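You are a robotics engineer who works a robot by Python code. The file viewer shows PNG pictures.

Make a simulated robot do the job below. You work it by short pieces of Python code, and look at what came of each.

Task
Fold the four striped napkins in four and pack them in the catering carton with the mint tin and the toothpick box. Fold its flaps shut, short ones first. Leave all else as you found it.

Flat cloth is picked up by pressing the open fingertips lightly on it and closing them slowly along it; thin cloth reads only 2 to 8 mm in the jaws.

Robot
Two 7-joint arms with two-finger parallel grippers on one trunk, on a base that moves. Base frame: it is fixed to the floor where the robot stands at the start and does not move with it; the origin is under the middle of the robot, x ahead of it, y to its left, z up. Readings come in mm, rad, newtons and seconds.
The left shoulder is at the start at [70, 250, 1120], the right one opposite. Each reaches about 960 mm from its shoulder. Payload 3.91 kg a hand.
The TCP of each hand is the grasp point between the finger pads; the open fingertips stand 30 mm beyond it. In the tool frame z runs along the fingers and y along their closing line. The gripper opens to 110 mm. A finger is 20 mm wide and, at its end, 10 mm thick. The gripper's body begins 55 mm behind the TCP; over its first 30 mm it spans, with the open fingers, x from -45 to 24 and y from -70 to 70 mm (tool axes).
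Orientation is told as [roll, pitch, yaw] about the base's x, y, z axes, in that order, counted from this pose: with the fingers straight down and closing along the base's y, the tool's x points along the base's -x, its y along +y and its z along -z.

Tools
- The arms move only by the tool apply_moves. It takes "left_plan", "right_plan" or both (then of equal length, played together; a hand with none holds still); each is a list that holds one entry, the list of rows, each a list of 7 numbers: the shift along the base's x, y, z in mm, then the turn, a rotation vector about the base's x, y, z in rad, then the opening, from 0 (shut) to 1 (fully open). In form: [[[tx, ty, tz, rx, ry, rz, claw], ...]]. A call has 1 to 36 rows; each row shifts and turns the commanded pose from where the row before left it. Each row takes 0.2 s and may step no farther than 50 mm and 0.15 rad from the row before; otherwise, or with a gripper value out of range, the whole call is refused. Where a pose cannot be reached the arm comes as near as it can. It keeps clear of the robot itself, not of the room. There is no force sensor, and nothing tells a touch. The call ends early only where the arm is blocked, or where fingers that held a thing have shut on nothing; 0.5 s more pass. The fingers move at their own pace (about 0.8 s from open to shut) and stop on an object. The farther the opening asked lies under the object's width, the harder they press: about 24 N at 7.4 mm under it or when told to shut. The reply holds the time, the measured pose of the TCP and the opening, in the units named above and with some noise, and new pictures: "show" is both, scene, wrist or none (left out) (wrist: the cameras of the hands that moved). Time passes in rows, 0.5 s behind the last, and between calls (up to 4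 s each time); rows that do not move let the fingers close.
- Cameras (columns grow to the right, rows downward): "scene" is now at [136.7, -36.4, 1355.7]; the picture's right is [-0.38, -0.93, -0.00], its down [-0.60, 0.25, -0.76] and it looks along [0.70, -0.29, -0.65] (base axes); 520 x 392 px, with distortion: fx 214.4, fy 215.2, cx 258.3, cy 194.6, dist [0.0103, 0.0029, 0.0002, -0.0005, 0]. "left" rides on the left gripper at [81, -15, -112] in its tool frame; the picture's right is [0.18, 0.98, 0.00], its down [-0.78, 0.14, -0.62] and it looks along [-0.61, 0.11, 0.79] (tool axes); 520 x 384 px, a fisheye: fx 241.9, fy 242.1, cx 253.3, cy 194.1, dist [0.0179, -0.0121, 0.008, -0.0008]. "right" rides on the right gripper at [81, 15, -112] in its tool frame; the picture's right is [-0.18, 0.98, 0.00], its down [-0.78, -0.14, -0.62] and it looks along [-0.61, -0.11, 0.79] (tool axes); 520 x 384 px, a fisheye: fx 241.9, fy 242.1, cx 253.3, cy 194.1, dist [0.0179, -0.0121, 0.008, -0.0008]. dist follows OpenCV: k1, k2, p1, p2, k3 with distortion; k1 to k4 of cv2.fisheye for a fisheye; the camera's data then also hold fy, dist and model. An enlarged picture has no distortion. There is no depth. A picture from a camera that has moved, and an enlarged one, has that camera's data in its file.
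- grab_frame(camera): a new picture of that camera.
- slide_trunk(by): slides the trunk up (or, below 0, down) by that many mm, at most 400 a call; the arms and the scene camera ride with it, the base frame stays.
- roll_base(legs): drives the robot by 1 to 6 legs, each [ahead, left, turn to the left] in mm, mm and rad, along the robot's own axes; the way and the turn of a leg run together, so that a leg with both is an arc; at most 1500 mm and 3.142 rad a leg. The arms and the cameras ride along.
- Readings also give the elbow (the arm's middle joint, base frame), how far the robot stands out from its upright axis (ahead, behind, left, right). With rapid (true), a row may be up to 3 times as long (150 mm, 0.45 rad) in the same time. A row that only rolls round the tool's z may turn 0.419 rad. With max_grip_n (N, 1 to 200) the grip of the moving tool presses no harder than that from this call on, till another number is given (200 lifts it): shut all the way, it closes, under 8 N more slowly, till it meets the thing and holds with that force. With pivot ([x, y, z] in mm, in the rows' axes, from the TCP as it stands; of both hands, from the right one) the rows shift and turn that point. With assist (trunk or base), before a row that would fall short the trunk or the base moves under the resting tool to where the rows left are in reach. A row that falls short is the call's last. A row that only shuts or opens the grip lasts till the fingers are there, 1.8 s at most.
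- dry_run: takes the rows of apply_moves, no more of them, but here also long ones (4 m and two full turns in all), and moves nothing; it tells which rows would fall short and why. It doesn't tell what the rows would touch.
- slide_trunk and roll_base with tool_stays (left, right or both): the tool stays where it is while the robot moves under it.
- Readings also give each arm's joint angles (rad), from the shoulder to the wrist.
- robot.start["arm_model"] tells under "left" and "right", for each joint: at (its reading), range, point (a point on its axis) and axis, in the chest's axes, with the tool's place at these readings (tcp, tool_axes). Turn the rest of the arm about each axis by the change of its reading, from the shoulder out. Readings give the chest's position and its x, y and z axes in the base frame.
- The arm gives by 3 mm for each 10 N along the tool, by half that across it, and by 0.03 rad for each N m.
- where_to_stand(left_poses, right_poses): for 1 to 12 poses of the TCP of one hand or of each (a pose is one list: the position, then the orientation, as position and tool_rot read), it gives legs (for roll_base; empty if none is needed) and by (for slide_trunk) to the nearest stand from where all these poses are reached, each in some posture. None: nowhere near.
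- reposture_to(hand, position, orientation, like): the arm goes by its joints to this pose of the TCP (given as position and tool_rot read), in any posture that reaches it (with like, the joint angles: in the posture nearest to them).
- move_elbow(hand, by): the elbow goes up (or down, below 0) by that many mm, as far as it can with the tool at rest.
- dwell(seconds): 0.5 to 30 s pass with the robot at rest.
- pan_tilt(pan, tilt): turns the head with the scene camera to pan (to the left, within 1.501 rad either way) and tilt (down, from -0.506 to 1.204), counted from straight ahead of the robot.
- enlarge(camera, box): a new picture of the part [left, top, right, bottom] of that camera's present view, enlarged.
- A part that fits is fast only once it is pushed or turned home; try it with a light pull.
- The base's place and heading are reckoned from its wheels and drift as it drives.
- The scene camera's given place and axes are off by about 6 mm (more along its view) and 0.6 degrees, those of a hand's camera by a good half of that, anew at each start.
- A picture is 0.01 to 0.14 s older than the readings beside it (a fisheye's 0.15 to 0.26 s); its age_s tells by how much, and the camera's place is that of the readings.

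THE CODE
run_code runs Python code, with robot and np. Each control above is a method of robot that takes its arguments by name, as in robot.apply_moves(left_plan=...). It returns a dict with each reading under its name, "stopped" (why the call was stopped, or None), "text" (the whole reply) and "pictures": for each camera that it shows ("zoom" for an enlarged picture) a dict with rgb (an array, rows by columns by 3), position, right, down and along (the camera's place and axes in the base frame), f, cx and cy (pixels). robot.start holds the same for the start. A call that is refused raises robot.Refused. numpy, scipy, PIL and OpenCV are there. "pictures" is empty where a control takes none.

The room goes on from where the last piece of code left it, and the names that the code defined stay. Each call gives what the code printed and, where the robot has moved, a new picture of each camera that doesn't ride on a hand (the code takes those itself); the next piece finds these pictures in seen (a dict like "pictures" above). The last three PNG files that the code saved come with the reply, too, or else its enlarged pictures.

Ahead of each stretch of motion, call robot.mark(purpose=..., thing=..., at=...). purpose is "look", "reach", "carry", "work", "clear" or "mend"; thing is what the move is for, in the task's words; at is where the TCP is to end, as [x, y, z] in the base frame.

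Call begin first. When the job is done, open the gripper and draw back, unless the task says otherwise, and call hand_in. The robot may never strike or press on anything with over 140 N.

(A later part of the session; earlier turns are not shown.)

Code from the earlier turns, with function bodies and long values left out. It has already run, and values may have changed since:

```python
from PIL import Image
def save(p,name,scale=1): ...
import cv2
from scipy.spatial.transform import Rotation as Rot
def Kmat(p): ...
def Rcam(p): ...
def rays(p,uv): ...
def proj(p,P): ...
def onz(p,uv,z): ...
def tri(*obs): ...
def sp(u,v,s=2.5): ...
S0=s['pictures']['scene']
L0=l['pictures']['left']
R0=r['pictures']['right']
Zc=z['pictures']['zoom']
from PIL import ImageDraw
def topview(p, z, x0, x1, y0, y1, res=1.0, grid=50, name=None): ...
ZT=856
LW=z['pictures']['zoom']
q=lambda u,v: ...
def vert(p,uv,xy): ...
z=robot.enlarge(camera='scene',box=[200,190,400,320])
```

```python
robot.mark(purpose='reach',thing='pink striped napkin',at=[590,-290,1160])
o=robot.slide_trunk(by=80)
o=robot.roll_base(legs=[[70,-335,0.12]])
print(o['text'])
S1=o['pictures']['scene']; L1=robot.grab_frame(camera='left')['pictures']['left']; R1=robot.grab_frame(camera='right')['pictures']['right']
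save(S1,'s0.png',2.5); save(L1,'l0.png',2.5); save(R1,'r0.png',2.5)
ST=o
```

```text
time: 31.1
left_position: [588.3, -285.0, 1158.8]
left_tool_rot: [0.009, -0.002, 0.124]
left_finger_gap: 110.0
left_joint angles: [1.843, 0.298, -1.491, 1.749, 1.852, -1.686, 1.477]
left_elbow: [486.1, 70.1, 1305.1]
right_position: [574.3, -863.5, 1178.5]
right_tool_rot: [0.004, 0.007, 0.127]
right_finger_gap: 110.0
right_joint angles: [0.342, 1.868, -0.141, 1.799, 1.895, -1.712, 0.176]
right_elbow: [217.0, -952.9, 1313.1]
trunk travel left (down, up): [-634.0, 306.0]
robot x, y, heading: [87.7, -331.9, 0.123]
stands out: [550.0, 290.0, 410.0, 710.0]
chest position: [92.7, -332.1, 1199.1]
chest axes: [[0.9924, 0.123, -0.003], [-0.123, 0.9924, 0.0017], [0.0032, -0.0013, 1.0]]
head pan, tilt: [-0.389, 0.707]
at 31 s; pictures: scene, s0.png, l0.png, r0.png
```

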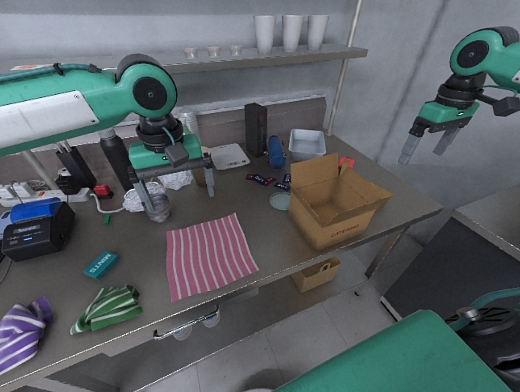

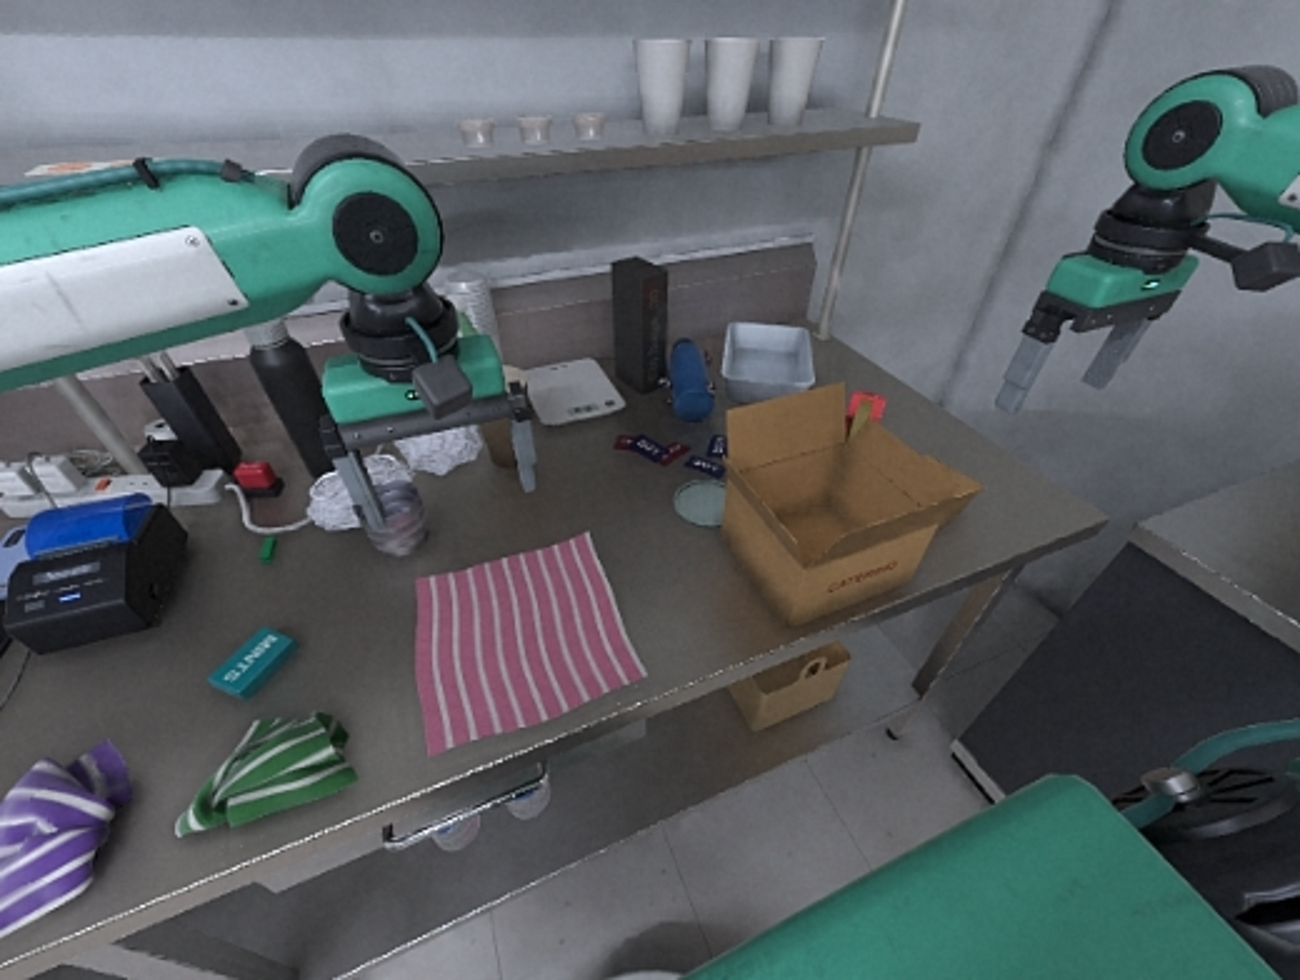

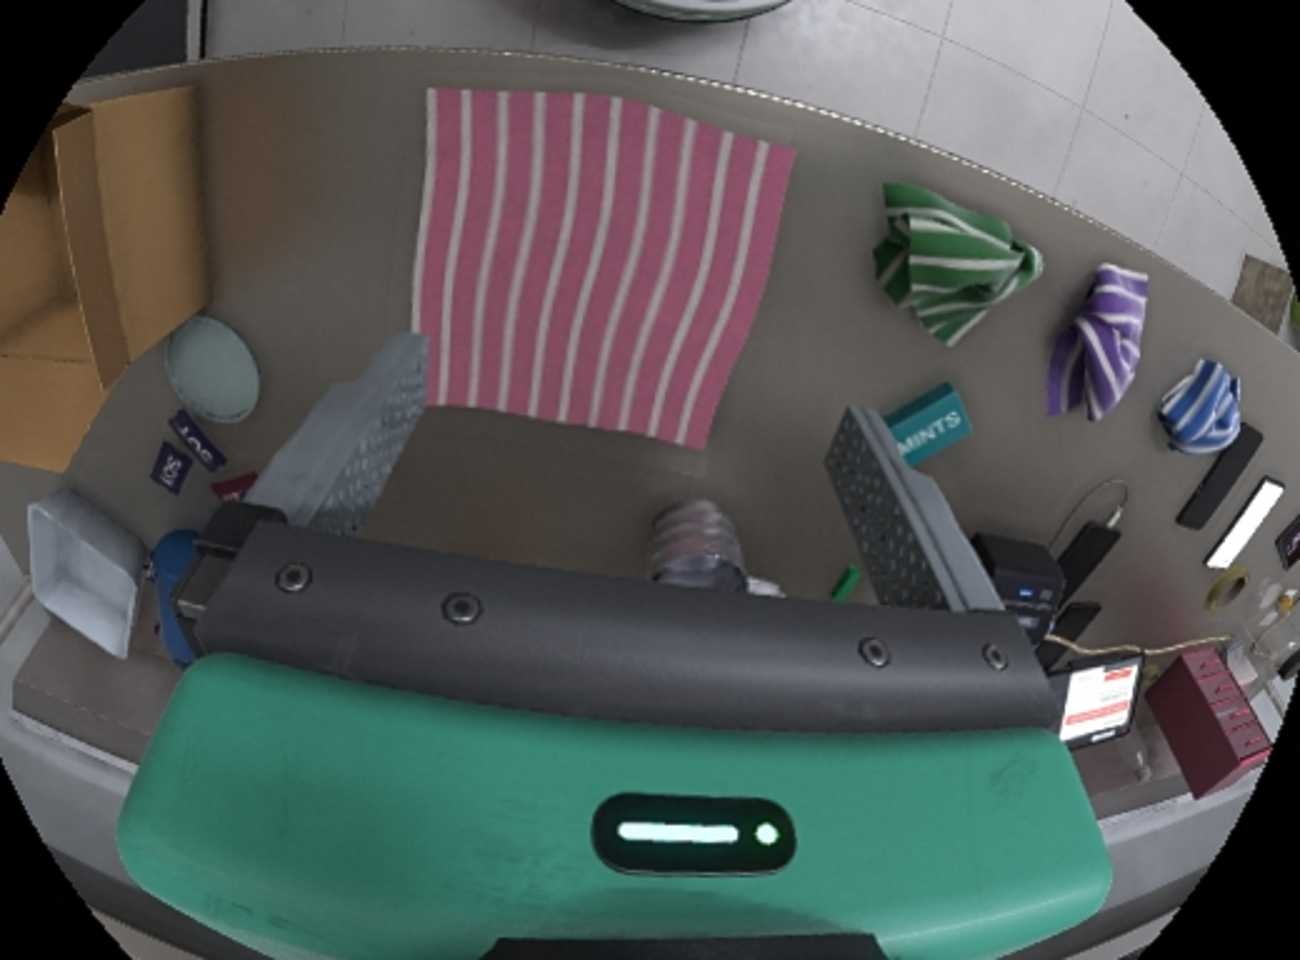

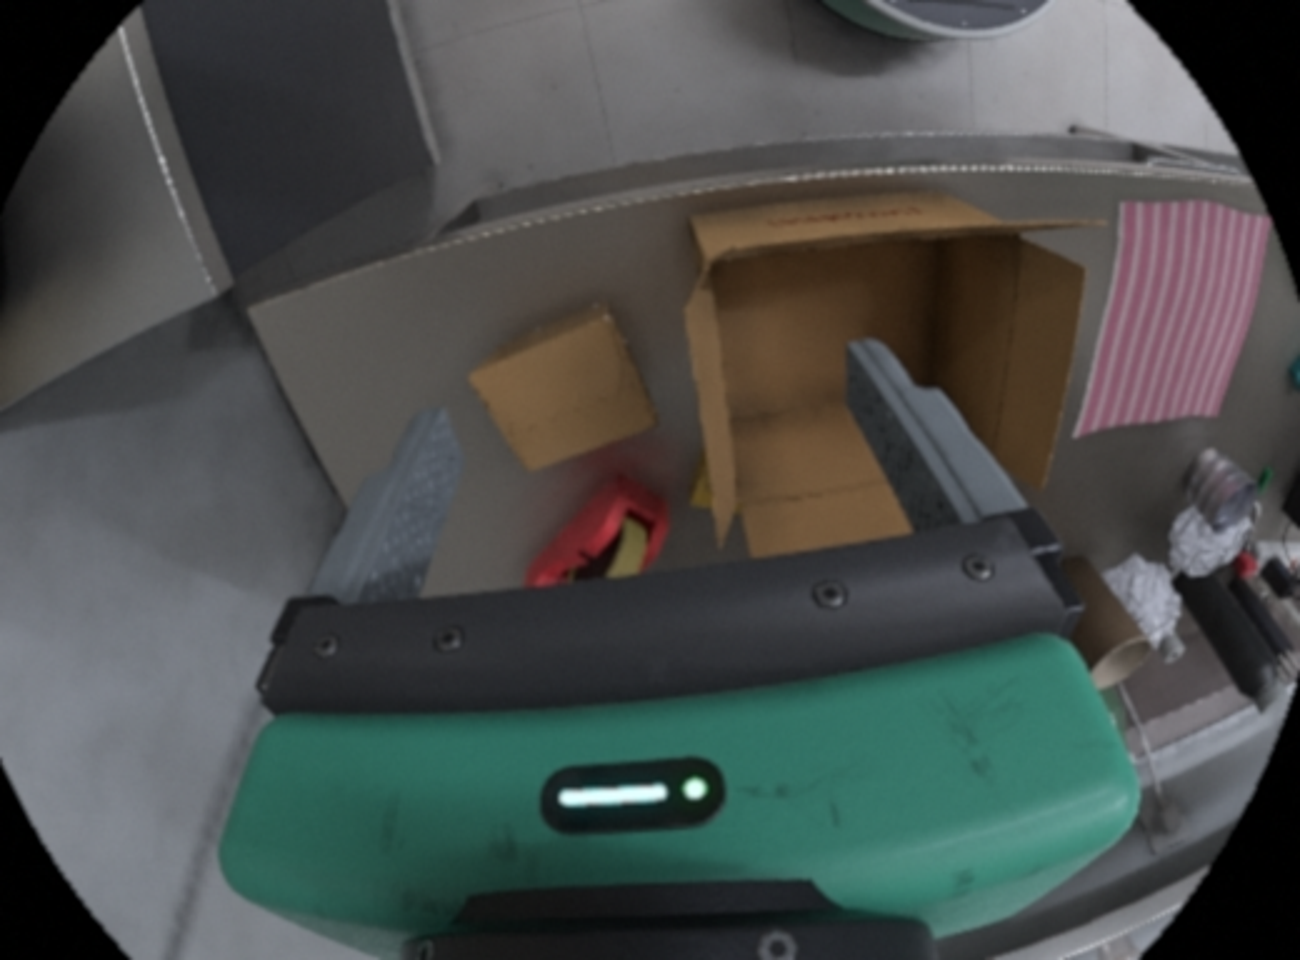

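```python
def zoom(cam,box,name=None,sc=1.5):
    p=robot.enlarge(camera=cam,box=box)['pictures']['zoom']
    if name: save(p,name,sc)
    return p
Ra=zoom('right',[180,110,310,240],'z1.png',2)
Rb=zoom('right',[270,70,440,230],'z2.png',2)
Sc=zoom('scene',[275,140,405,255],'z3.png',2)
```

```text
at 36 s; pictures: z1.png, z2.png, z3.png
```

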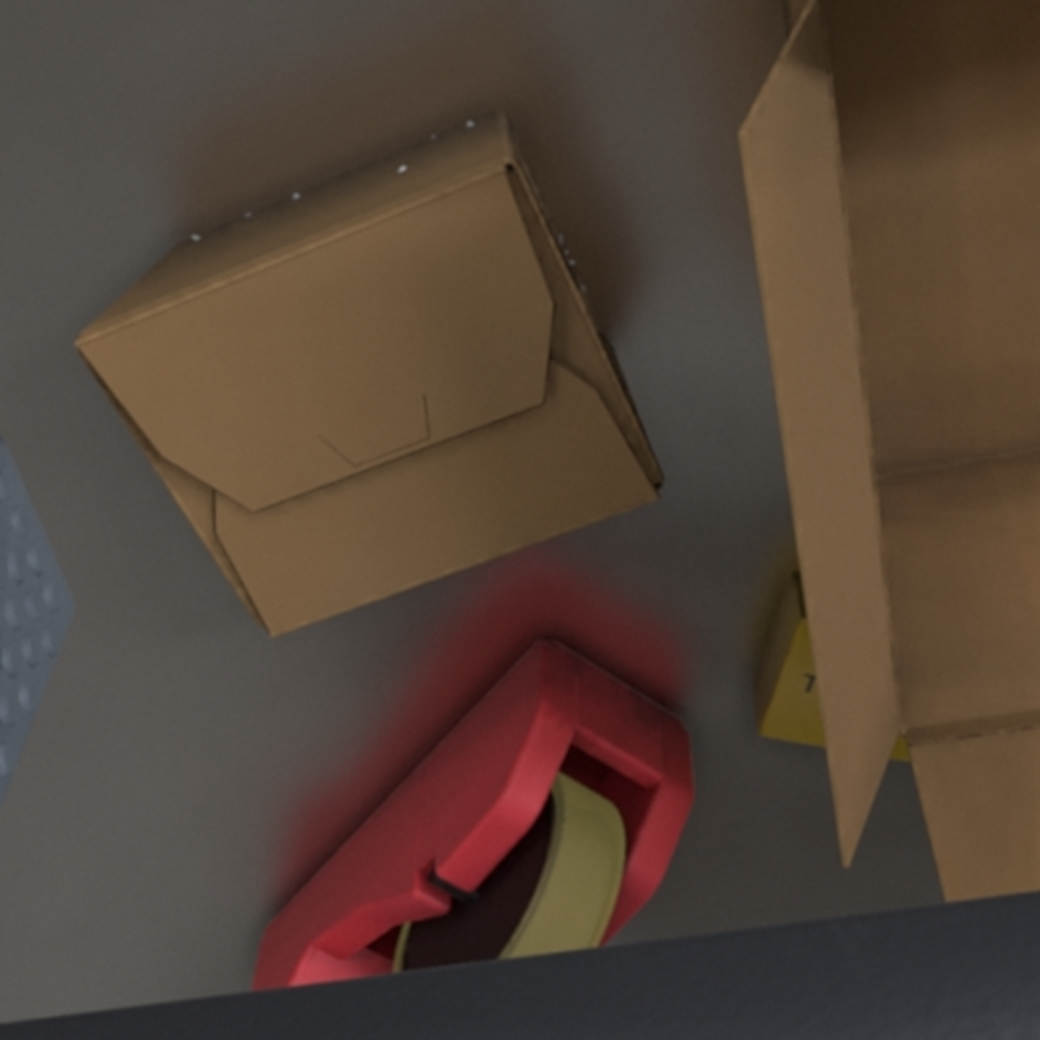

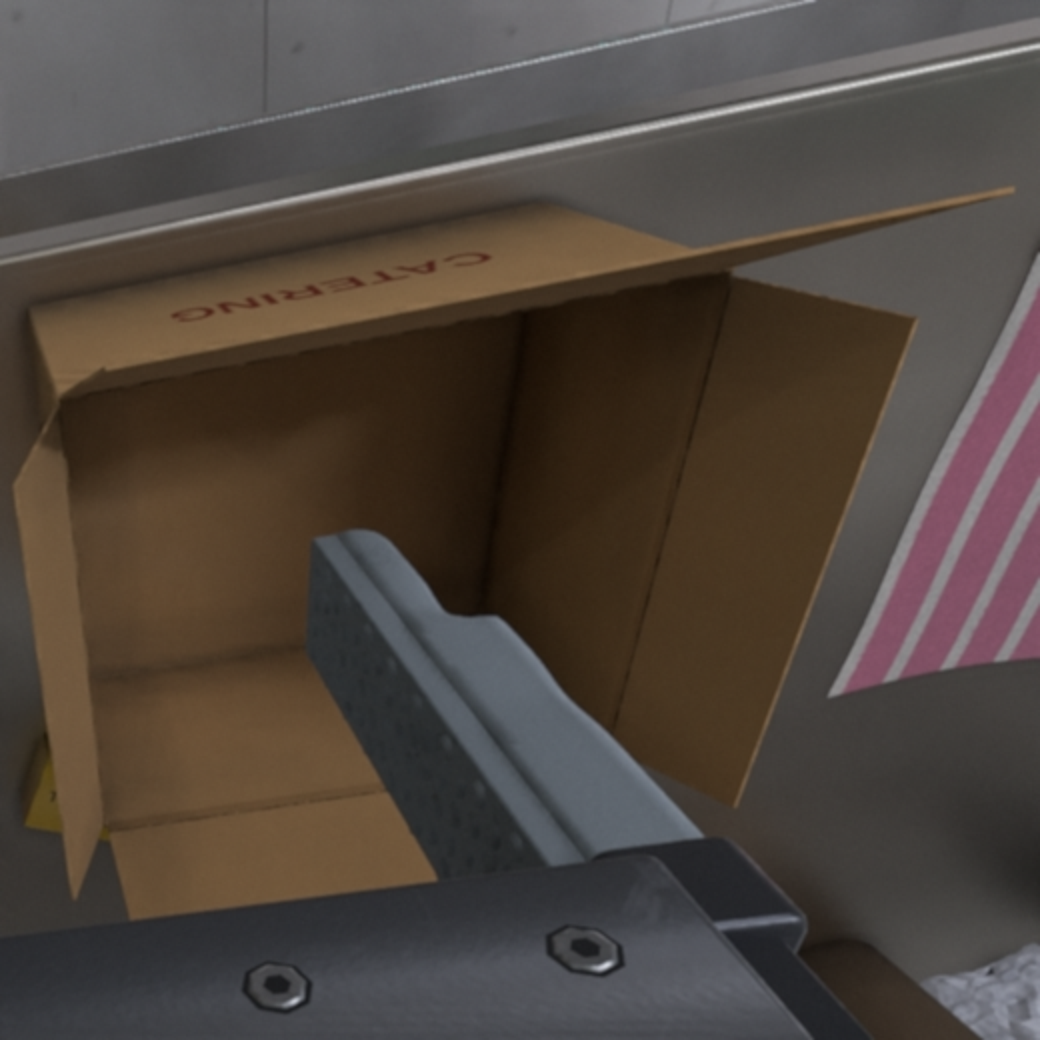

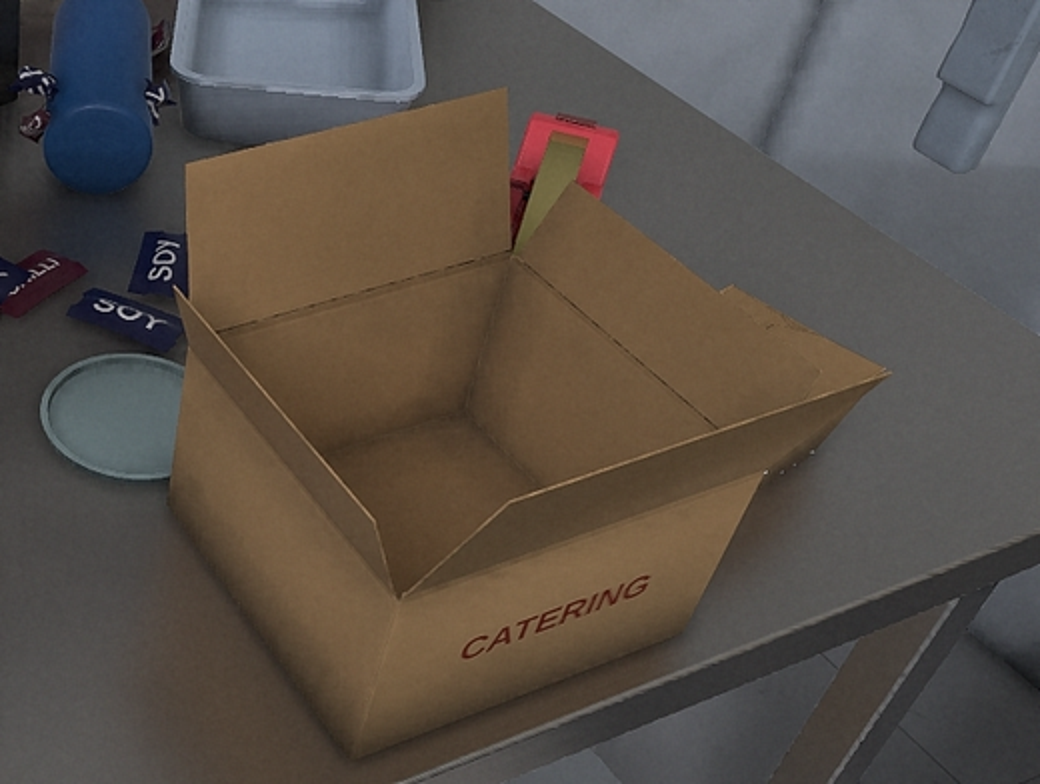

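```python
Sp=zoom('scene',[155,200,275,310],'z1.png',2)
Lp=zoom('left',[160,25,325,190],'z2.png',2)
Lc=zoom('left',[15,25,110,200],'z3.png',2)
```

```text
at 41 s; pictures: z1.png, z2.png, z3.png
```

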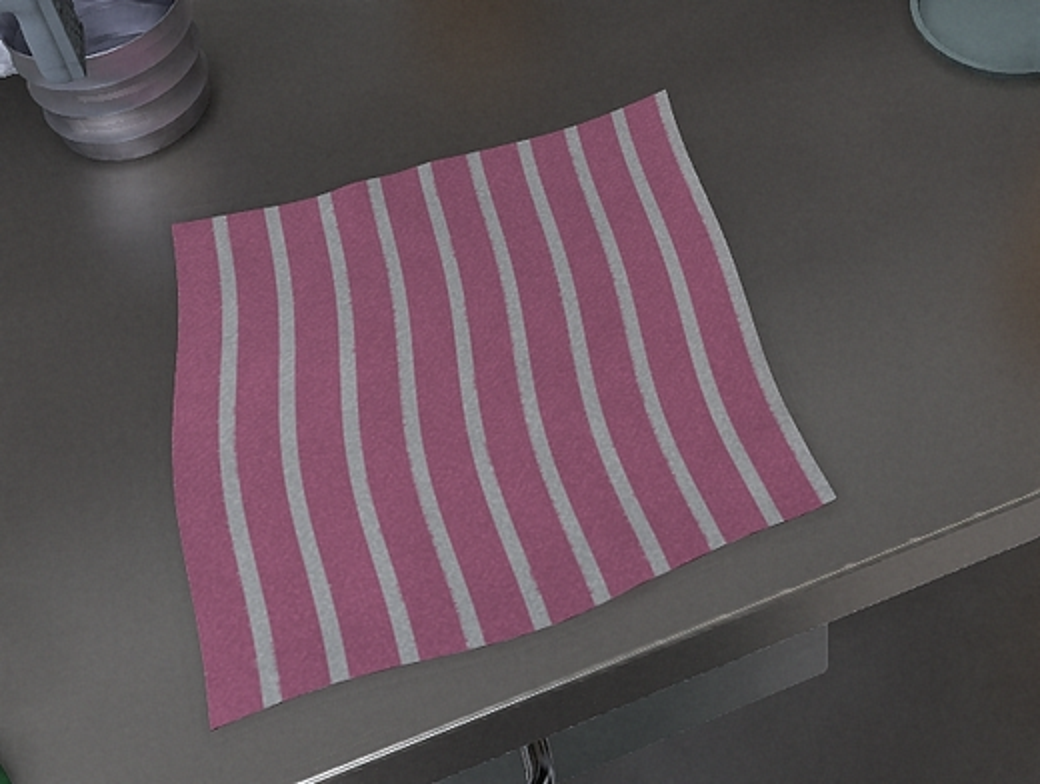

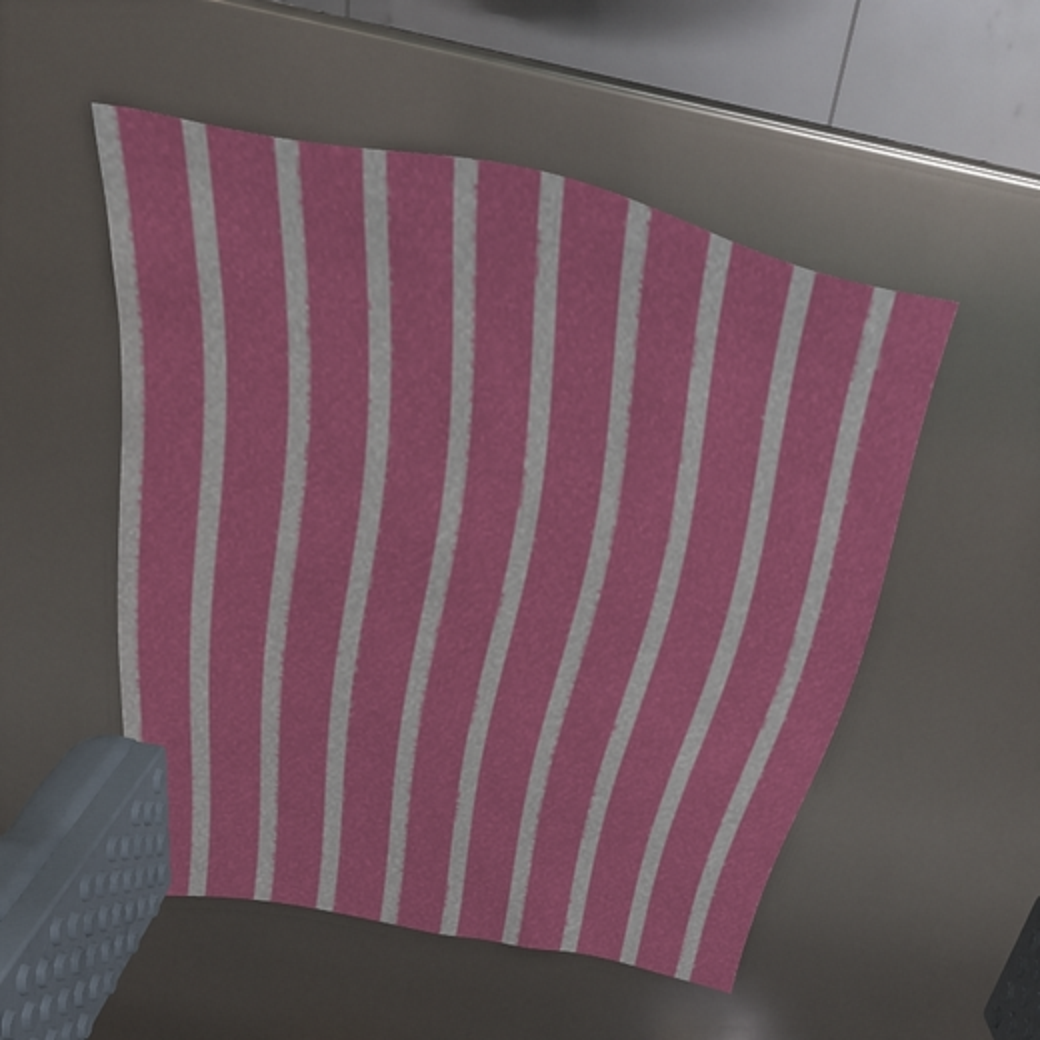

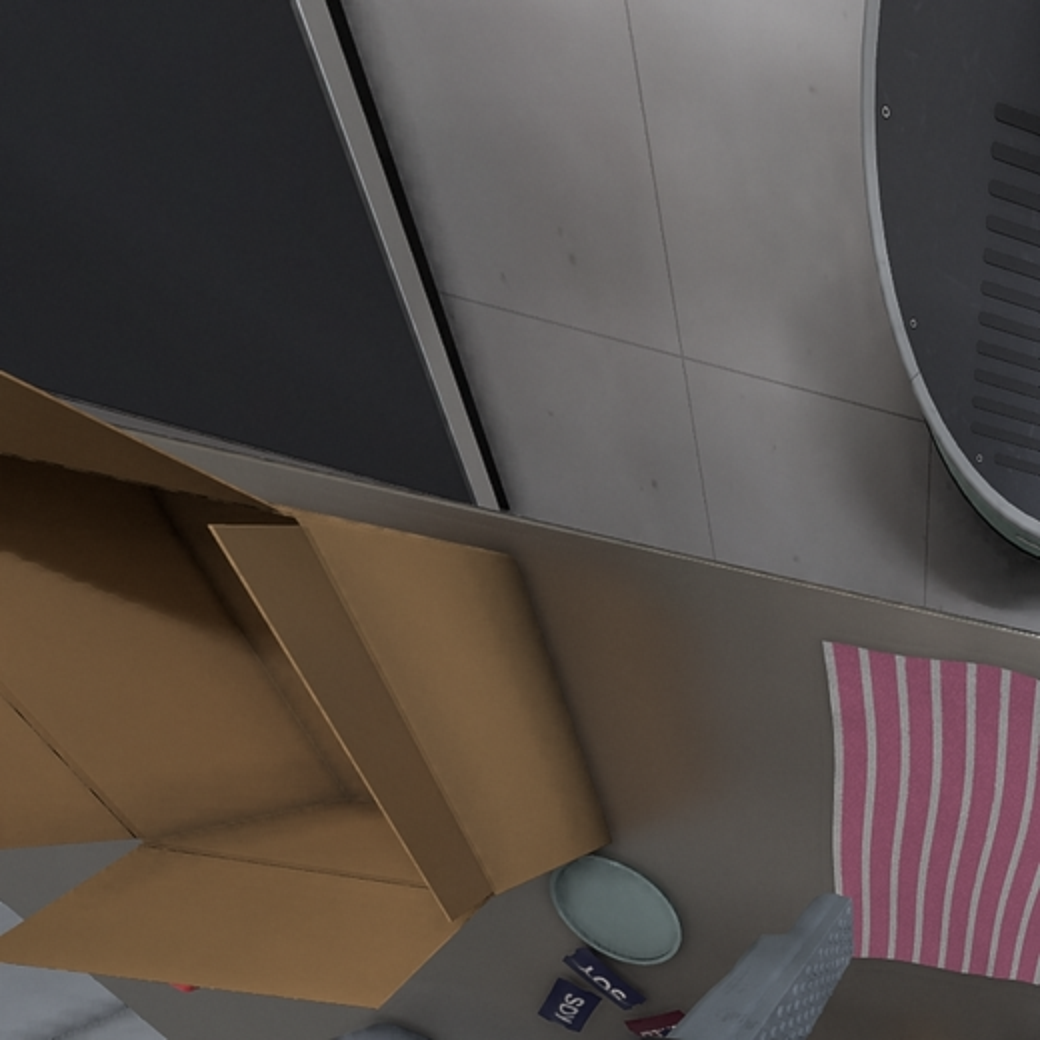

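```python
from scipy.optimize import least_squares
h=lambda u,v:sp(u,v,2)
OBS={
 'pNL':[('s',1,Sp,h(210,729)),('l',1,Lp,h(959,302)),('r',1,R1,sp(1270,217)),('s',0,S0,sp(646,575)),('l',0,L0,sp(332,223)),('r',0,R0,sp(1140,323))],
 'pNR':[('s',1,Sp,h(836,498)),('l',1,Lp,h(92,102)),('l',1,Lc,h(823,642)),('r',1,R1,sp(1121,203)),('s',0,S0,sp(804,508)),('l',0,L0,sp(66,261))],
 'pFR':[('s',1,Sp,h(666,90)),('r',1,Rb,h(828,698)),('s',0,S0,sp(706,417)),('l',0,L0,sp(157,516))],
 'pFL':[('s',1,Sp,h(172,225)),('l',1,Lp,h(733,993)),('r',1,R1,sp(1218,414)),('s',0,S0,sp(570,460))],
 'bA':[('s',1,Sc,h(354,759)),('l',1,Lc,h(513,553)),('r',1,Rb,h(545,203)),('s',0,Zc,q(352,521))],
 'bB':[('s',1,Sc,h(167,507)),('l',1,Lc,h(611,843)),('s',0,Zc,q(172,398))],
 'bC':[('s',1,Sc,h(681,635)),('r',1,Rb,h(28,308)),('s',0,Zc,q(532,441))],
 'rA':[('s',1,Sc,h(401,598)),('l',1,Lc,h(298,520)),('r',1,Rb,h(731,272)),('s',0,Zc,q(409,380))],
 'rB':[('s',1,Sc,h(188,341)),('l',1,Lc,h(495,893)),('s',0,Zc,q(205,266))],
 'rC':[('s',1,Sc,h(764,472)),('r',1,Rb,h(59,400))],
 'rD':[('s',1,Sc,h(514,253)),('l',1,Lc,h(140,842)),('r',1,Rb,h(105,829)),('s',0,Zc,q(392,207))],
 'fLn':[('s',1,Sc,h(375,521)),('l',1,Lc,h(209,525)),('r',1,Rb,h(917,318)),('s',0,Zc,q(407,315))],
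 'fLf':[('s',1,Sc,h(175,287)),('l',1,Lc,h(451,921)),('r',1,Rb,h(736,807)),('s',0,Zc,q(211,213))],
 'fRf':[('s',1,Sc,h(574,181)),('r',1,Rb,h(76,900)),('s',0,Zc,q(433,149))],
 'fNl':[('s',1,Sc,h(510,502)),('r',1,Rb,h(1014,189)),('s',0,Zc,q(521,269))],
 'fNr':[('s',1,Sc,h(891,373)),('r',1,Rb,h(105,368))],
 'fFl':[('s',1,Sc,h(186,164)),('l',1,Lc,h(378,1008)),('s',0,Zc,q(207,131))],
 'fFr':[('s',1,Sc,h(507,87)),('s',0,Zc,q(388,86)),('l',1,Lc,h(-4,962))],
 'tc':[('s',1,S1,sp(1108,521)),('r',1,R1,sp(249,308)),('s',0,S0,sp(1128,380)),('r',0,R0,sp(135,560))],
 'gt':[('s',1,S1,sp(177,836)),('s',0,S0,sp(457,643))],
}
del OBS['gt']
def corr(p,e,b=None):
    R=Rcam(p); pos=p['position']+e[:3]@R; R2=Rot.from_rotvec(e[3:6]).as_matrix()@R
    if b is not None:
        Rz=Rot.from_rotvec([0,0,b[2]]).as_matrix(); pos=Rz@pos+np.array([b[0],b[1],0]); R2=R2@Rz.T
    n=dict(p); n.update(position=pos,right=R2[0],down=R2[1],along=R2[2]); return n
names=list(OBS)
X0=np.array([tri(*[(o[2],o[3]) for o in OBS[n]])[0] for n in names])
flat=['pNL','pNR','pFR','pFL','bA','bB','bC']
def res(x,verbose=False):
    E={'s':x[0:6],'l':x[6:12],'r':x[12:18]}; b=x[18:21]; zt=x[21]; X=x[22:].reshape(-1,3); r_=[]
    for n,P in zip(names,X):
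        for c,st,p,uv in OBS[n]:
            pp=corr(p,E[c],b if st==0 else None)
            e=(proj(pp,P)[0]-uv); r_+=list(e/0.8)
            if verbose and np.abs(e).max()>1.5: print(n,c,st,e)
        if n in flat: r_.append((P[2]-zt-(1.5 if n[0]=='p' else 0))/1.5)
    r_+=list(E['s']/np.array([4,4,7,.008,.008,.008]))+list(E['l']/np.array([3,3,4,.007,.007,.007]))+list(E['r']/np.array([3,3,4,.007,.007,.007]))+list(b/np.array([8,8,.01]))
    return np.array(r_)
sol=least_squares(res,np.r_[np.zeros(21),860,X0.ravel()],loss='soft_l1',x_scale='jac')
x=sol.x; res(x,True)
np.set_printoptions(precision=4); print(x[:6],x[6:12],x[12:18],x[18:22],sep='\n'); np.set_printoptions(precision=1)
cov=np.linalg.inv(sol.jac.T@sol.jac); print('sd zt',np.sqrt(cov[21,21]))
ORG=np.array([87.7,-331.9,0]); HD=0.123; RW=Rot.from_rotvec([0,0,HD]).as_matrix()
toW=lambda P:(np.array(P,float)-ORG)@RW
toB=lambda P:np.array(P,float)@RW.T+ORG
PT={n:toW(P) for n,P in zip(names,x[22:].reshape(-1,3))}
for n in PT: print(n,PT[n])
CAL={'scene':x[0:6].copy(),'left':x[6:12].copy(),'right':x[12:18].copy()}
```

```text
bB l 1 [ 0.9 -1.5]
rB s 1 [0.2 2. ]
fNl s 0 [-0.6  1.6]
fFr s 0 [-2.   2.1]
[ 2.1557 -0.8961  0.2664  0.0074  0.0033  0.0036]
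[ 0.8776  0.387   4.0579 -0.0033  0.0075  0.0079]
[-0.1459 -0.3807 -2.3588  0.0025 -0.0002 -0.0062]
[ -1.5237  -2.4455   0.004  852.3075]
sd zt 4.948660700864419
pNL [445.9  82.9 853. ]
pNR [ 444.7 -164.4  853.9]
pFR [ 694.4 -169.8  853.5]
pFL [696.3  78.5 854.6]
bA [ 436.5 -353.2  852.8]
bB [ 613.4 -350.9  852.7]
bC [ 438.4 -549.2  851.5]
rA [ 438.4 -353.5  965.9]
rB [ 613.1 -350.2  967.8]
rC [ 439.2 -549.7  966.4]
rD [ 614.6 -548.5  968.5]
fLn [ 443.7 -335.3 1013.8]
fLf [ 605.9 -333.6 1014.1]
fRf [ 608.4 -565.6 1013.7]
fNl [ 405.2 -359.4 1053.3]
fNr [ 407.2 -545.  1051.9]
fFl [ 645.9 -356.9 1052.8]
fFr [ 656.5 -552.9 1045.9]
tc [ 423.6 -930.6  842. ]
at 41 s; pictures: none, as the robot has not moved
```

```python
from scipy.interpolate import PchipInterpolator, CubicHermiteSpline
ZT=852.
def W(p,cam):
    n=corr(p,CAL[cam]); n['position']=toW(n['position'])
    for k in ('right','down','along'): n[k]=n[k]@RW
    n['cam']=cam; return n
def grab(cam,name=None,sc=2.5):
    o=robot.grab_frame(camera=cam); p=W(o['pictures'][cam],cam)
    if name: save(p,name,sc)
    return p
def zoomw(cam,box,name=None,sc=2):
    box=[int(round(b)) for b in box]
    p=W(robot.enlarge(camera=cam,box=box)['pictures']['zoom'],cam)
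    if name: save(p,name,sc)
    return p
def zoomat(cam,pts,name=None,sc=2,m=3):
    p=grab(cam); uv=proj(p,pts); H,Wd=p['rgb'].shape[:2]
    return zoomw(cam,[max(0,uv[:,0].min()-m),max(0,uv[:,1].min()-m),min(Wd,uv[:,0].max()+m),min(H,uv[:,1].max()+m)],name,sc)
def boxpts(x0,x1,y0,y1,z0=None,z1=None):
    z0=ZT if z0 is None else z0; z1=z0 if z1 is None else z1
    return np.array([[x,y,z] for x in (x0,x1) for y in (y0,y1) for z in (z0,z1)],float)
RT0=np.diag([-1.,1,-1])
def Rtool(e): return Rot.from_euler('xyz',e).as_matrix()@RT0
def meas(o,hd):
    RB=Rot.from_euler('xyz',o[hd+'_tool_rot']).as_matrix(); Rw=RW.T@RB; e=Rot.from_matrix(Rw).as_euler('xyz')
    tip=toW(o[hd+'_position'])+30*(Rw@RT0)[:,2]
    return np.r_[tip,e,o[hd+'_finger_gap']]
# state vector: fingertip x,y,z (work frame), roll,pitch,yaw, gap mm
CMD={hd:meas(ST,hd) for hd in ('left','right')}
def tcpB(v): return toB(v[:3]-30*Rtool(v[3:6])[:,2])
def spline(v0,wps,smooth=True):
    # wps: list of (n_rows, 7-vector)
    t=np.r_[0,np.cumsum([w[0] for w in wps])].astype(float); V=np.array([v0]+[np.array(w[1],float) for w in wps])
    tt=np.arange(1,t[-1]+1)
    if not smooth: return np.array([np.interp(tt,t,V[:,i]) for i in range(7)]).T
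    d=PchipInterpolator(t,V).derivative()(t); d[0]*=0.35; d[-1]*=0.35
    out=CubicHermiteSpline(t,V,d)(tt); out[:,6]=np.interp(tt,t,V[:,6]); return out
def torows(v0,traj):
    rows=[]; a=v0
    for b in traj:
        dp=tcpB(b)-tcpB(a); dr=RW@Rot.from_matrix(Rtool(b[3:6])@Rtool(a[3:6]).T).as_rotvec()
        rows.append([float(x) for x in np.r_[dp,dr,np.clip(b[6]/110,0,1)]]); a=b
    return rows
def fmt(v): return '[%.1f %.1f %.1f | %.3f %.3f %.3f | %.1f]'%tuple(v)
LOG=[]
def go(left=None,right=None,smooth=True,dry=False,quiet=False,raw=False,**kw):
    global ST
    T={}
    for hd,w in (('left',left),('right',right)):
        if w is not None: T[hd]=np.array(w,float) if raw else spline(CMD[hd],w,smooth)
    n=max(len(t) for t in T.values())
    for hd in T:
        if len(T[hd])<n: T[hd]=np.vstack([T[hd]]+[T[hd][-1:]]*(n-len(T[hd])))
    rows={hd:torows(CMD[hd],T[hd]) for hd in T}
    for hd in rows:
        A=np.array(rows[hd]); ms=np.linalg.norm(A[:,:3],axis=1).max(); mr=np.linalg.norm(A[:,3:6],axis=1).max()
        if dry: print(hd,'n',n,'max step',round(ms,1),round(mr,3))
    if dry:
        for i in [0]:
            print(robot.dry_run(**{hd+'_plan':[rows[hd][:36]] for hd in rows})['text'])
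        return
    assert n<=36
    o=robot.apply_moves(**{hd+'_plan':[rows[hd]] for hd in rows},**kw); ST=o
    for hd in T:
        CMD[hd]=T[hd][-1].copy(); m=meas(o,hd); LOG.append((hd,CMD[hd].copy(),m))
        if not quiet: print(hd,'cmd',fmt(CMD[hd]),'meas',fmt(m))
    if o['stopped']: print('STOPPED',o['stopped'],'\n',o['text'])
    return o
def mark(purpose,thing,v): robot.mark(purpose=purpose,thing=thing,at=[round(float(x)) for x in tcpB(np.array(v,float))])
def mod(v,**k):
    v=np.array(v,float).copy(); ix=dict(x=0,y=1,z=2,r=3,p=4,w=5,g=6)
    for a,b in k.items():
        if a[0]=='d': v[ix[a[1]]]+=b
        else: v[ix[a]]=b
    return v
print({k:fmt(v) for k,v in CMD.items()})
topview(W(S1,'scene'),ZT,380,1000,-700,700,1.0,50,'t1.png')
topview(W(L1,'left'),ZT,380,1000,-700,700,1.0,50,'t2.png')
print('cup rim',tri((W(S1,'scene'),sp(395,497)),(W(L1,'left'),sp(697,572))), 'cup rim 2', tri((W(S1,'scene'),sp(395,497)),(W(R1,'right'),sp(1232,503))))
H2=np.pi/2
gL=[683,56,ZT+25,0,0,-H2,44]; gR=[681,-148,ZT+25,0,0,H2,44]
go(left=[(11,mod(gL,z=ZT+90,x=665)),(4,gL)],right=[(7,[600,-330,1110,0,0,0.8,80]),(6,mod(gR,z=ZT+110,y=-165,g=50)),(4,gR)],dry=True)
```

```text
{'left': '[502.6 -14.6 1128.8 | 0.009 -0.002 0.001 | 110.0]', 'right': '[417.5 -587.2 1148.5 | 0.004 0.007 0.004 | 110.0]'}
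cup rim (array([ 681.9,   58.7, 1011.7]), [2.3, 2.3]) cup rim 2 (array([774.3,  77.5, 933.7]), [6.4, 6.4])
left n 17 max step 28.5 0.195
right n 17 max step 54.5 0.169
right hand would fall short: row 11, 12, 13, 14, 15, 16, 17 (row 11: joint 1, 2 at its end (1 is at the shoulder); short by 18.0 mm and 0.052 rad; another posture of the arm reaches the last pose; with assist the robot looks for a place from which the rows are in reach)
at 45 s; pictures: scene, t1.png, t2.png
```

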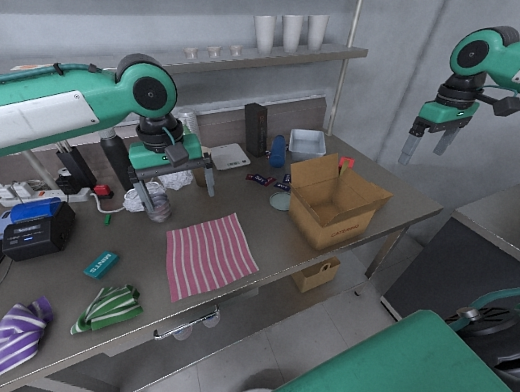

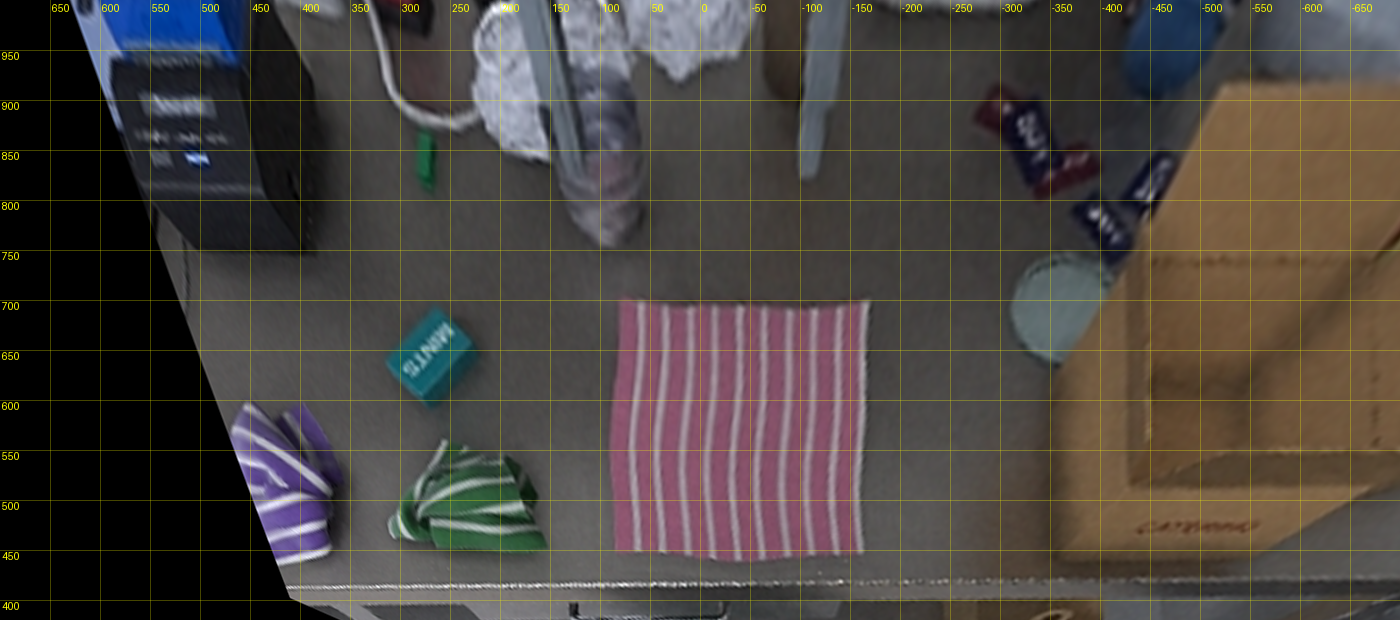

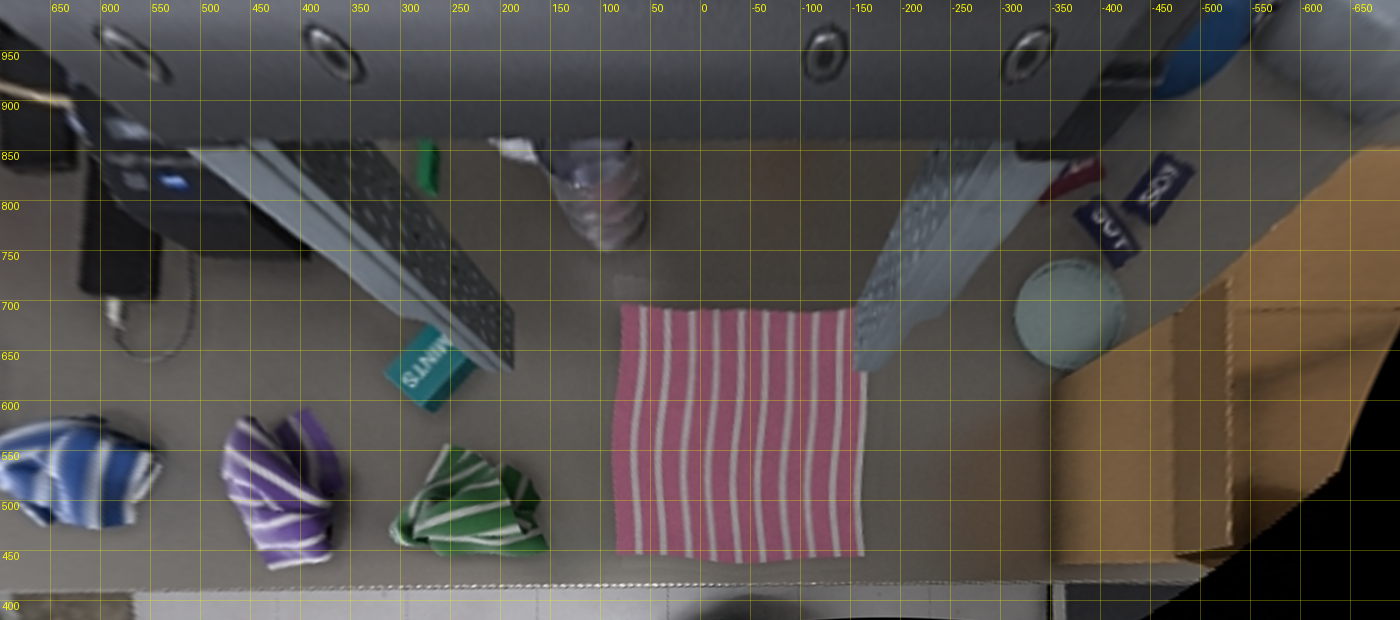

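```python
AM=robot.start['arm_model']
def chest(o):
    return np.array(o['chest position'],float),np.array(o['chest axes'],float)
def fk(hd,qj,o=None):
    m=AM[hd]; R=np.eye(3); t=np.zeros(3); pts=[]
    for i in range(7):
        a=np.array(m['axis'][i]); a=a/np.linalg.norm(a); p0=np.array(m['point'][i])
        pts.append(R@p0+t)
        Ri=Rot.from_rotvec(a*(qj[i]-m['at'][i])).as_matrix()
        t=R@(p0-Ri@p0)+t; R=R@Ri
    tcp=R@np.array(m['tcp'])+t; Rt=R@np.array(m['tool_axes']).T
    c,A=chest(o or ST)
    f=lambda P:toW(c+np.array(P)@A)
    return f(tcp),RW.T@A.T@Rt,f(np.array(pts))
def ik(hd,v,q0,elb=None,wq=0.02):
    Rd=Rtool(v[3:6]); pd=np.array(v[:3])-30*Rd[:,2]; lo,hi=np.array(AM[hd]['range']).T
    def f(qj):
        p_,R_,P=fk(hd,qj); e=[*(p_-pd),*(300*Rot.from_matrix(R_@Rd.T).as_rotvec()),*(wq*10*(qj-q0))]
        if elb is not None: e.append(0.05*(P[3][2]-elb))
        return e
    s_=least_squares(f,np.clip(q0,lo+1e-3,hi-1e-3),bounds=(lo,hi)); p_,R_,P=fk(hd,s_.x)
    return s_.x,round(float(np.linalg.norm(s_.fun[:6])),1),P[3]
np.set_printoptions(precision=2)
for hd in ('left','right'):
    p_,R_,P=fk(hd,ST[hd+'_joint angles']); print(p_,toW(ST[hd+'_position']),P[3],toW(ST[hd+'_elbow']))
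q0=np.array([1.3,0.6,-1.2,1.5,1.6,-1.5,0.])
for v in ([600,-250,1110,0,0,1.2,44],gR,[460,-148,870,0,0,H2,0],[520,-450,900,0,0,0,0],[520,-450,1150,0,0,0,0],[720,-520,870,0,0,0,0]):
    for e in (1100,1200,1280): print(v,e,ik('right',v,q0,e))
print(robot.where_to_stand.__doc__)
```

```text
[ 499.26  -12.46 1160.84] [ 502.57  -14.87 1158.8 ] [ 444.84  349.83 1305.35] [ 444.71  350.08 1305.1 ]
[ 414.47 -585.56 1181.23] [ 417.7  -587.28 1178.5 ] [  51.94 -631.98 1313.98] [  52.13 -632.17 1313.1 ]
[600, -250, 1110, 0, 0, 1.2, 44] 1100 (array([ 1.46,  0.73, -1.06,  1.68,  1.53, -2.01, -0.29]), 0.3, array([ 379.33, -503.83, 1174.01]))
[600, -250, 1110, 0, 0, 1.2, 44] 1200 (array([ 1.55,  0.77, -1.2 ,  1.68,  1.59, -1.93, -0.28]), 0.0, array([ 373.03, -512.48, 1200.  ]))
[600, -250, 1110, 0, 0, 1.2, 44] 1280 (array([ 1.85,  0.8 , -1.63,  1.68,  1.78, -1.7 , -0.31]), 0.0, array([ 353.27, -521.9 , 1279.93]))
[681, -148, 877.0, 0, 0, 1.5707963267948966, 44] 1100 (array([ 1.28,  0.47, -1.37,  1.35,  1.31, -1.58, -0.72]), 0.0, array([ 422.74, -413.76, 1100.02]))
[681, -148, 877.0, 0, 0, 1.5707963267948966, 44] 1200 (array([ 1.59,  0.46, -1.88,  1.35,  1.65, -1.28, -0.69]), 0.0, array([ 438.75, -408.87, 1199.91]))
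[681, -148, 877.0, 0, 0, 1.5707963267948966, 44] 1280 (array([ 1.82,  0.34, -2.29,  1.35,  1.99, -1.03, -0.76]), 0.0, array([ 445.45, -368.07, 1279.79]))
[460, -148, 870, 0, 0, 1.5707963267948966, 0] 1100 (array([ 1.24,  0.75, -1.5 ,  2.11,  1.28, -1.56, -0.21]), 0.0, array([ 362.56, -505.37, 1100.  ]))
[460, -148, 870, 0, 0, 1.5707963267948966, 0] 1200 (array([ 1.59,  0.71, -1.92,  2.11,  1.41, -1.28, -0.15]), 0.0, array([ 387.92, -494.44, 1199.93]))
[460, -148, 870, 0, 0, 1.5707963267948966, 0] 1280 (array([ 1.85,  0.6 , -2.22,  2.11,  1.52, -1.03, -0.12]), 0.0, array([ 401.75, -460.81, 1279.89]))
[520, -450, 900, 0, 0, 0, 0] 1100 (array([ 0.79,  1.21, -0.82,  1.84,  1.33, -1.64,  0.52]), 0.0, array([ 190.4 , -618.05, 1100.08]))
[520, -450, 900, 0, 0, 0, 0] 1200 (array([ 1.61,  1.28, -1.83,  1.84,  1.52, -1.36,  0.57]), 0.0, array([ 204.24, -626.62, 1199.85]))
[520, -450, 900, 0, 0, 0, 0] 1280 (array([ 2.14,  1.15, -2.52,  1.84,  1.69, -1.12,  0.56]), 0.0, array([ 226.17, -609.37, 1279.81]))
[520, -450, 1150, 0, 0, 0, 0] 1100 (array([ 1.59,  1.21, -1.14,  1.77,  1.67, -2.01,  0.58]), 0.4, array([ 229.32, -616.68, 1211.2 ]))
[520, -450, 1150, 0, 0, 0, 0] 1200 (array([ 1.6 ,  1.21, -1.15,  1.77,  1.67, -2.01,  0.58]), 0.0, array([ 229.35, -616.65, 1211.72]))
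[520, -450, 1150, 0, 0, 0, 0] 1280 (array([ 2.16,  1.23, -1.85,  1.77,  1.82, -1.8 ,  0.54]), 0.0, array([ 202.63, -618.57, 1279.81]))
[720, -520, 870, 0, 0, 0, 0] 1100 (array([ 1.2 ,  0.79, -1.1 ,  0.9 ,  1.24, -1.56,  0.05]), 0.0, array([ 349.6 , -519.36, 1100.06]))
[720, -520, 870, 0, 0, 0, 0] 1200 (array([ 1.6 ,  0.79, -2.02,  0.9 ,  1.87, -1.25,  0.05]), 0.0, array([ 366.12, -520.18, 1199.82]))
[720, -520, 870, 0, 0, 0, 0] 1280 (array([ 1.79,  0.66, -2.57,  0.9 ,  2.32, -1.08, -0.06]), 0.1, array([ 389.14, -486.79, 1253.64]))
None
at 45 s; pictures: none, as the robot has not moved
```

```python
SpW=W(Sp,'scene')
b=onz(SpW,[h(130,161)],ZT)[0]; print('cup base near',b)
for xx in (b[0],b[0]-6): 
    d=rays(SpW,h(118,56))[0]; t=(xx-SpW['position'][0])/d[0]; print('rim near',SpW['position']+t*d)
vR=np.array([620,-215,1110,0,0,1.3,110.])
qa=np.array(ST['right_joint angles']); qb,_,e=ik('right',vR,q0,1250); print(qb,e)
for t in np.linspace(0,1,9):
    p_,R_,P=fk('right',qa+(qb-qa)*t); print(p_+30*R_[:,2],R_[:,2],P[3])
c=zoomat('scene',boxpts(740,830,40,150,ZT,ZT+100),'z1.png',1.5)
c2=zoomat('left',boxpts(740,830,40,150,ZT,ZT+100),'z2.png',1.5)
```

```text
cup base near [749.51  94.88 852.  ]
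rim near [749.51  80.79 920.85]
rim near [743.51  79.63 925.9 ]
[ 1.72  0.7  -1.45  1.6   1.7  -1.78 -0.38] [ 386.35 -491.25 1249.96]
[ 414.38 -585.57 1151.23] [-0. -0. -1.] [  51.94 -631.98 1313.98]
[ 425.58 -579.17 1108.05] [ 0.01  0.13 -0.99] [  61.55 -645.04 1256.19]
[ 450.71 -552.35 1070.87] [ 0.01  0.23 -0.97] [  89.87 -648.74 1205.47]
[ 485.   -508.57 1045.67] [-0.01  0.3  -0.95] [ 133.59 -643.08 1167.47]
[ 522.35 -452.56 1035.27] [-0.04  0.34 -0.94] [ 187.73 -628.32 1146.46]
[ 557.12 -389.83 1039.31] [-0.07  0.32 -0.95] [ 246.28 -604.96 1144.85]
[ 585.5  -326.03 1055.23] [-0.08  0.26 -0.96] [ 302.83 -573.7  1163.01]
[ 606.15 -266.36 1079.68] [-0.06  0.15 -0.99] [ 351.25 -535.46 1199.22]
[ 620. -215. 1110.] [-0. -0. -1.] [ 386.35 -491.25 1249.96]
at 49 s; pictures: z1.png, z2.png
```

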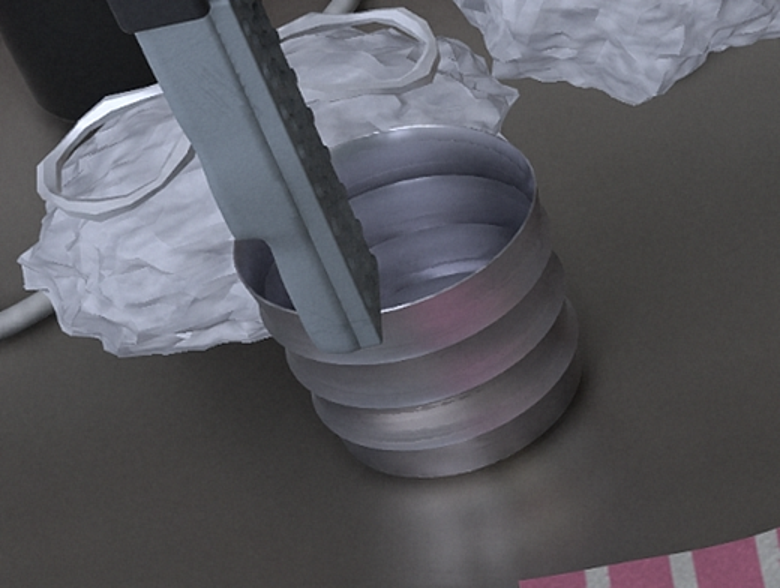

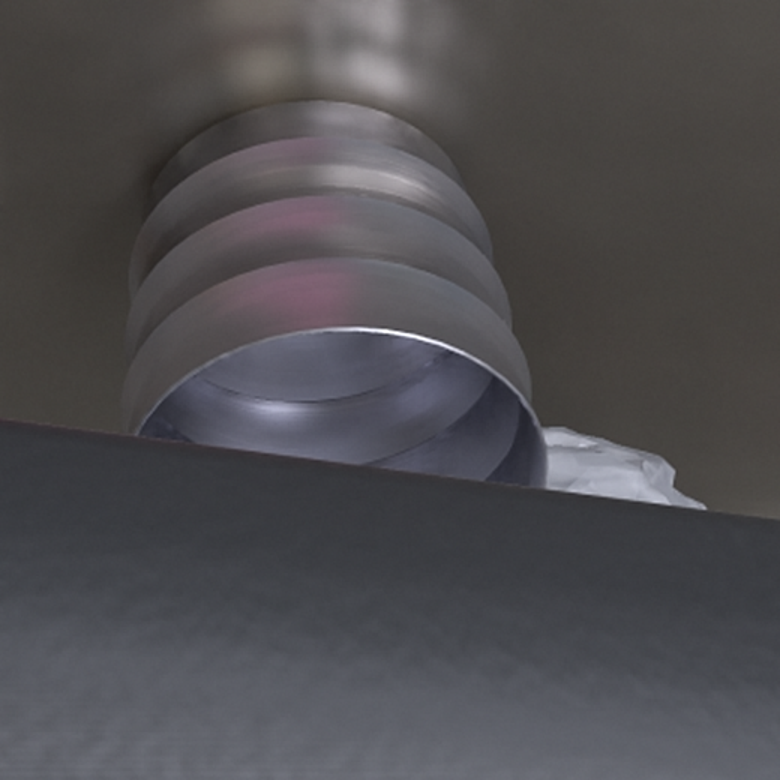

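```python
for vR,el in (([600,-230,1170,0,0,1.3,110.],1270),([560,-250,1180,0,0,1.3,110.],1290),([480,-280,1150,0,0,1.0,110.],1260)):
    vR=np.array(vR); qb,er,e=ik('right',vR,q0,el); print(qb,er,e)
    print(np.array([ (lambda z:z[0]+30*z[1][:,2])(fk('right',qa+(qb-qa)*t)) for t in np.linspace(0,1,9)]).T.round())
```

```text
[ 1.79  0.73 -1.38  1.61  1.76 -1.89 -0.37] 0.0 [ 375.83 -499.55 1269.96]
[[ 414.  424.  447.  479.  515.  547.  573.  591.  600.]
 [-586. -578. -552. -510. -457. -398. -338. -280. -230.]
 [1151. 1115. 1085. 1068. 1065. 1077. 1100. 1132. 1170.]]
[ 1.89  0.83 -1.47  1.74  1.85 -1.86 -0.34] 0.0 [ 342.76 -529.3  1289.94]
[[ 414.  420.  440.  467.  497.  523.  543.  555.  560.]
 [-586. -574. -545. -503. -451. -395. -340. -291. -250.]
 [1151. 1118. 1092. 1079. 1079. 1093. 1116. 1146. 1180.]]
[ 1.83  1.02 -1.4   2.02  1.87 -1.86  0.06] 0.0 [ 290.39 -578.71 1259.94]
[[ 414.  413.  423.  438.  455.  469.  478.  482.  480.]
 [-586. -568. -537. -496. -449. -401. -354. -313. -280.]
 [1151. 1123. 1101. 1089. 1087. 1095. 1110. 1129. 1150.]]
at 49 s; pictures: none, as the robot has not moved
```

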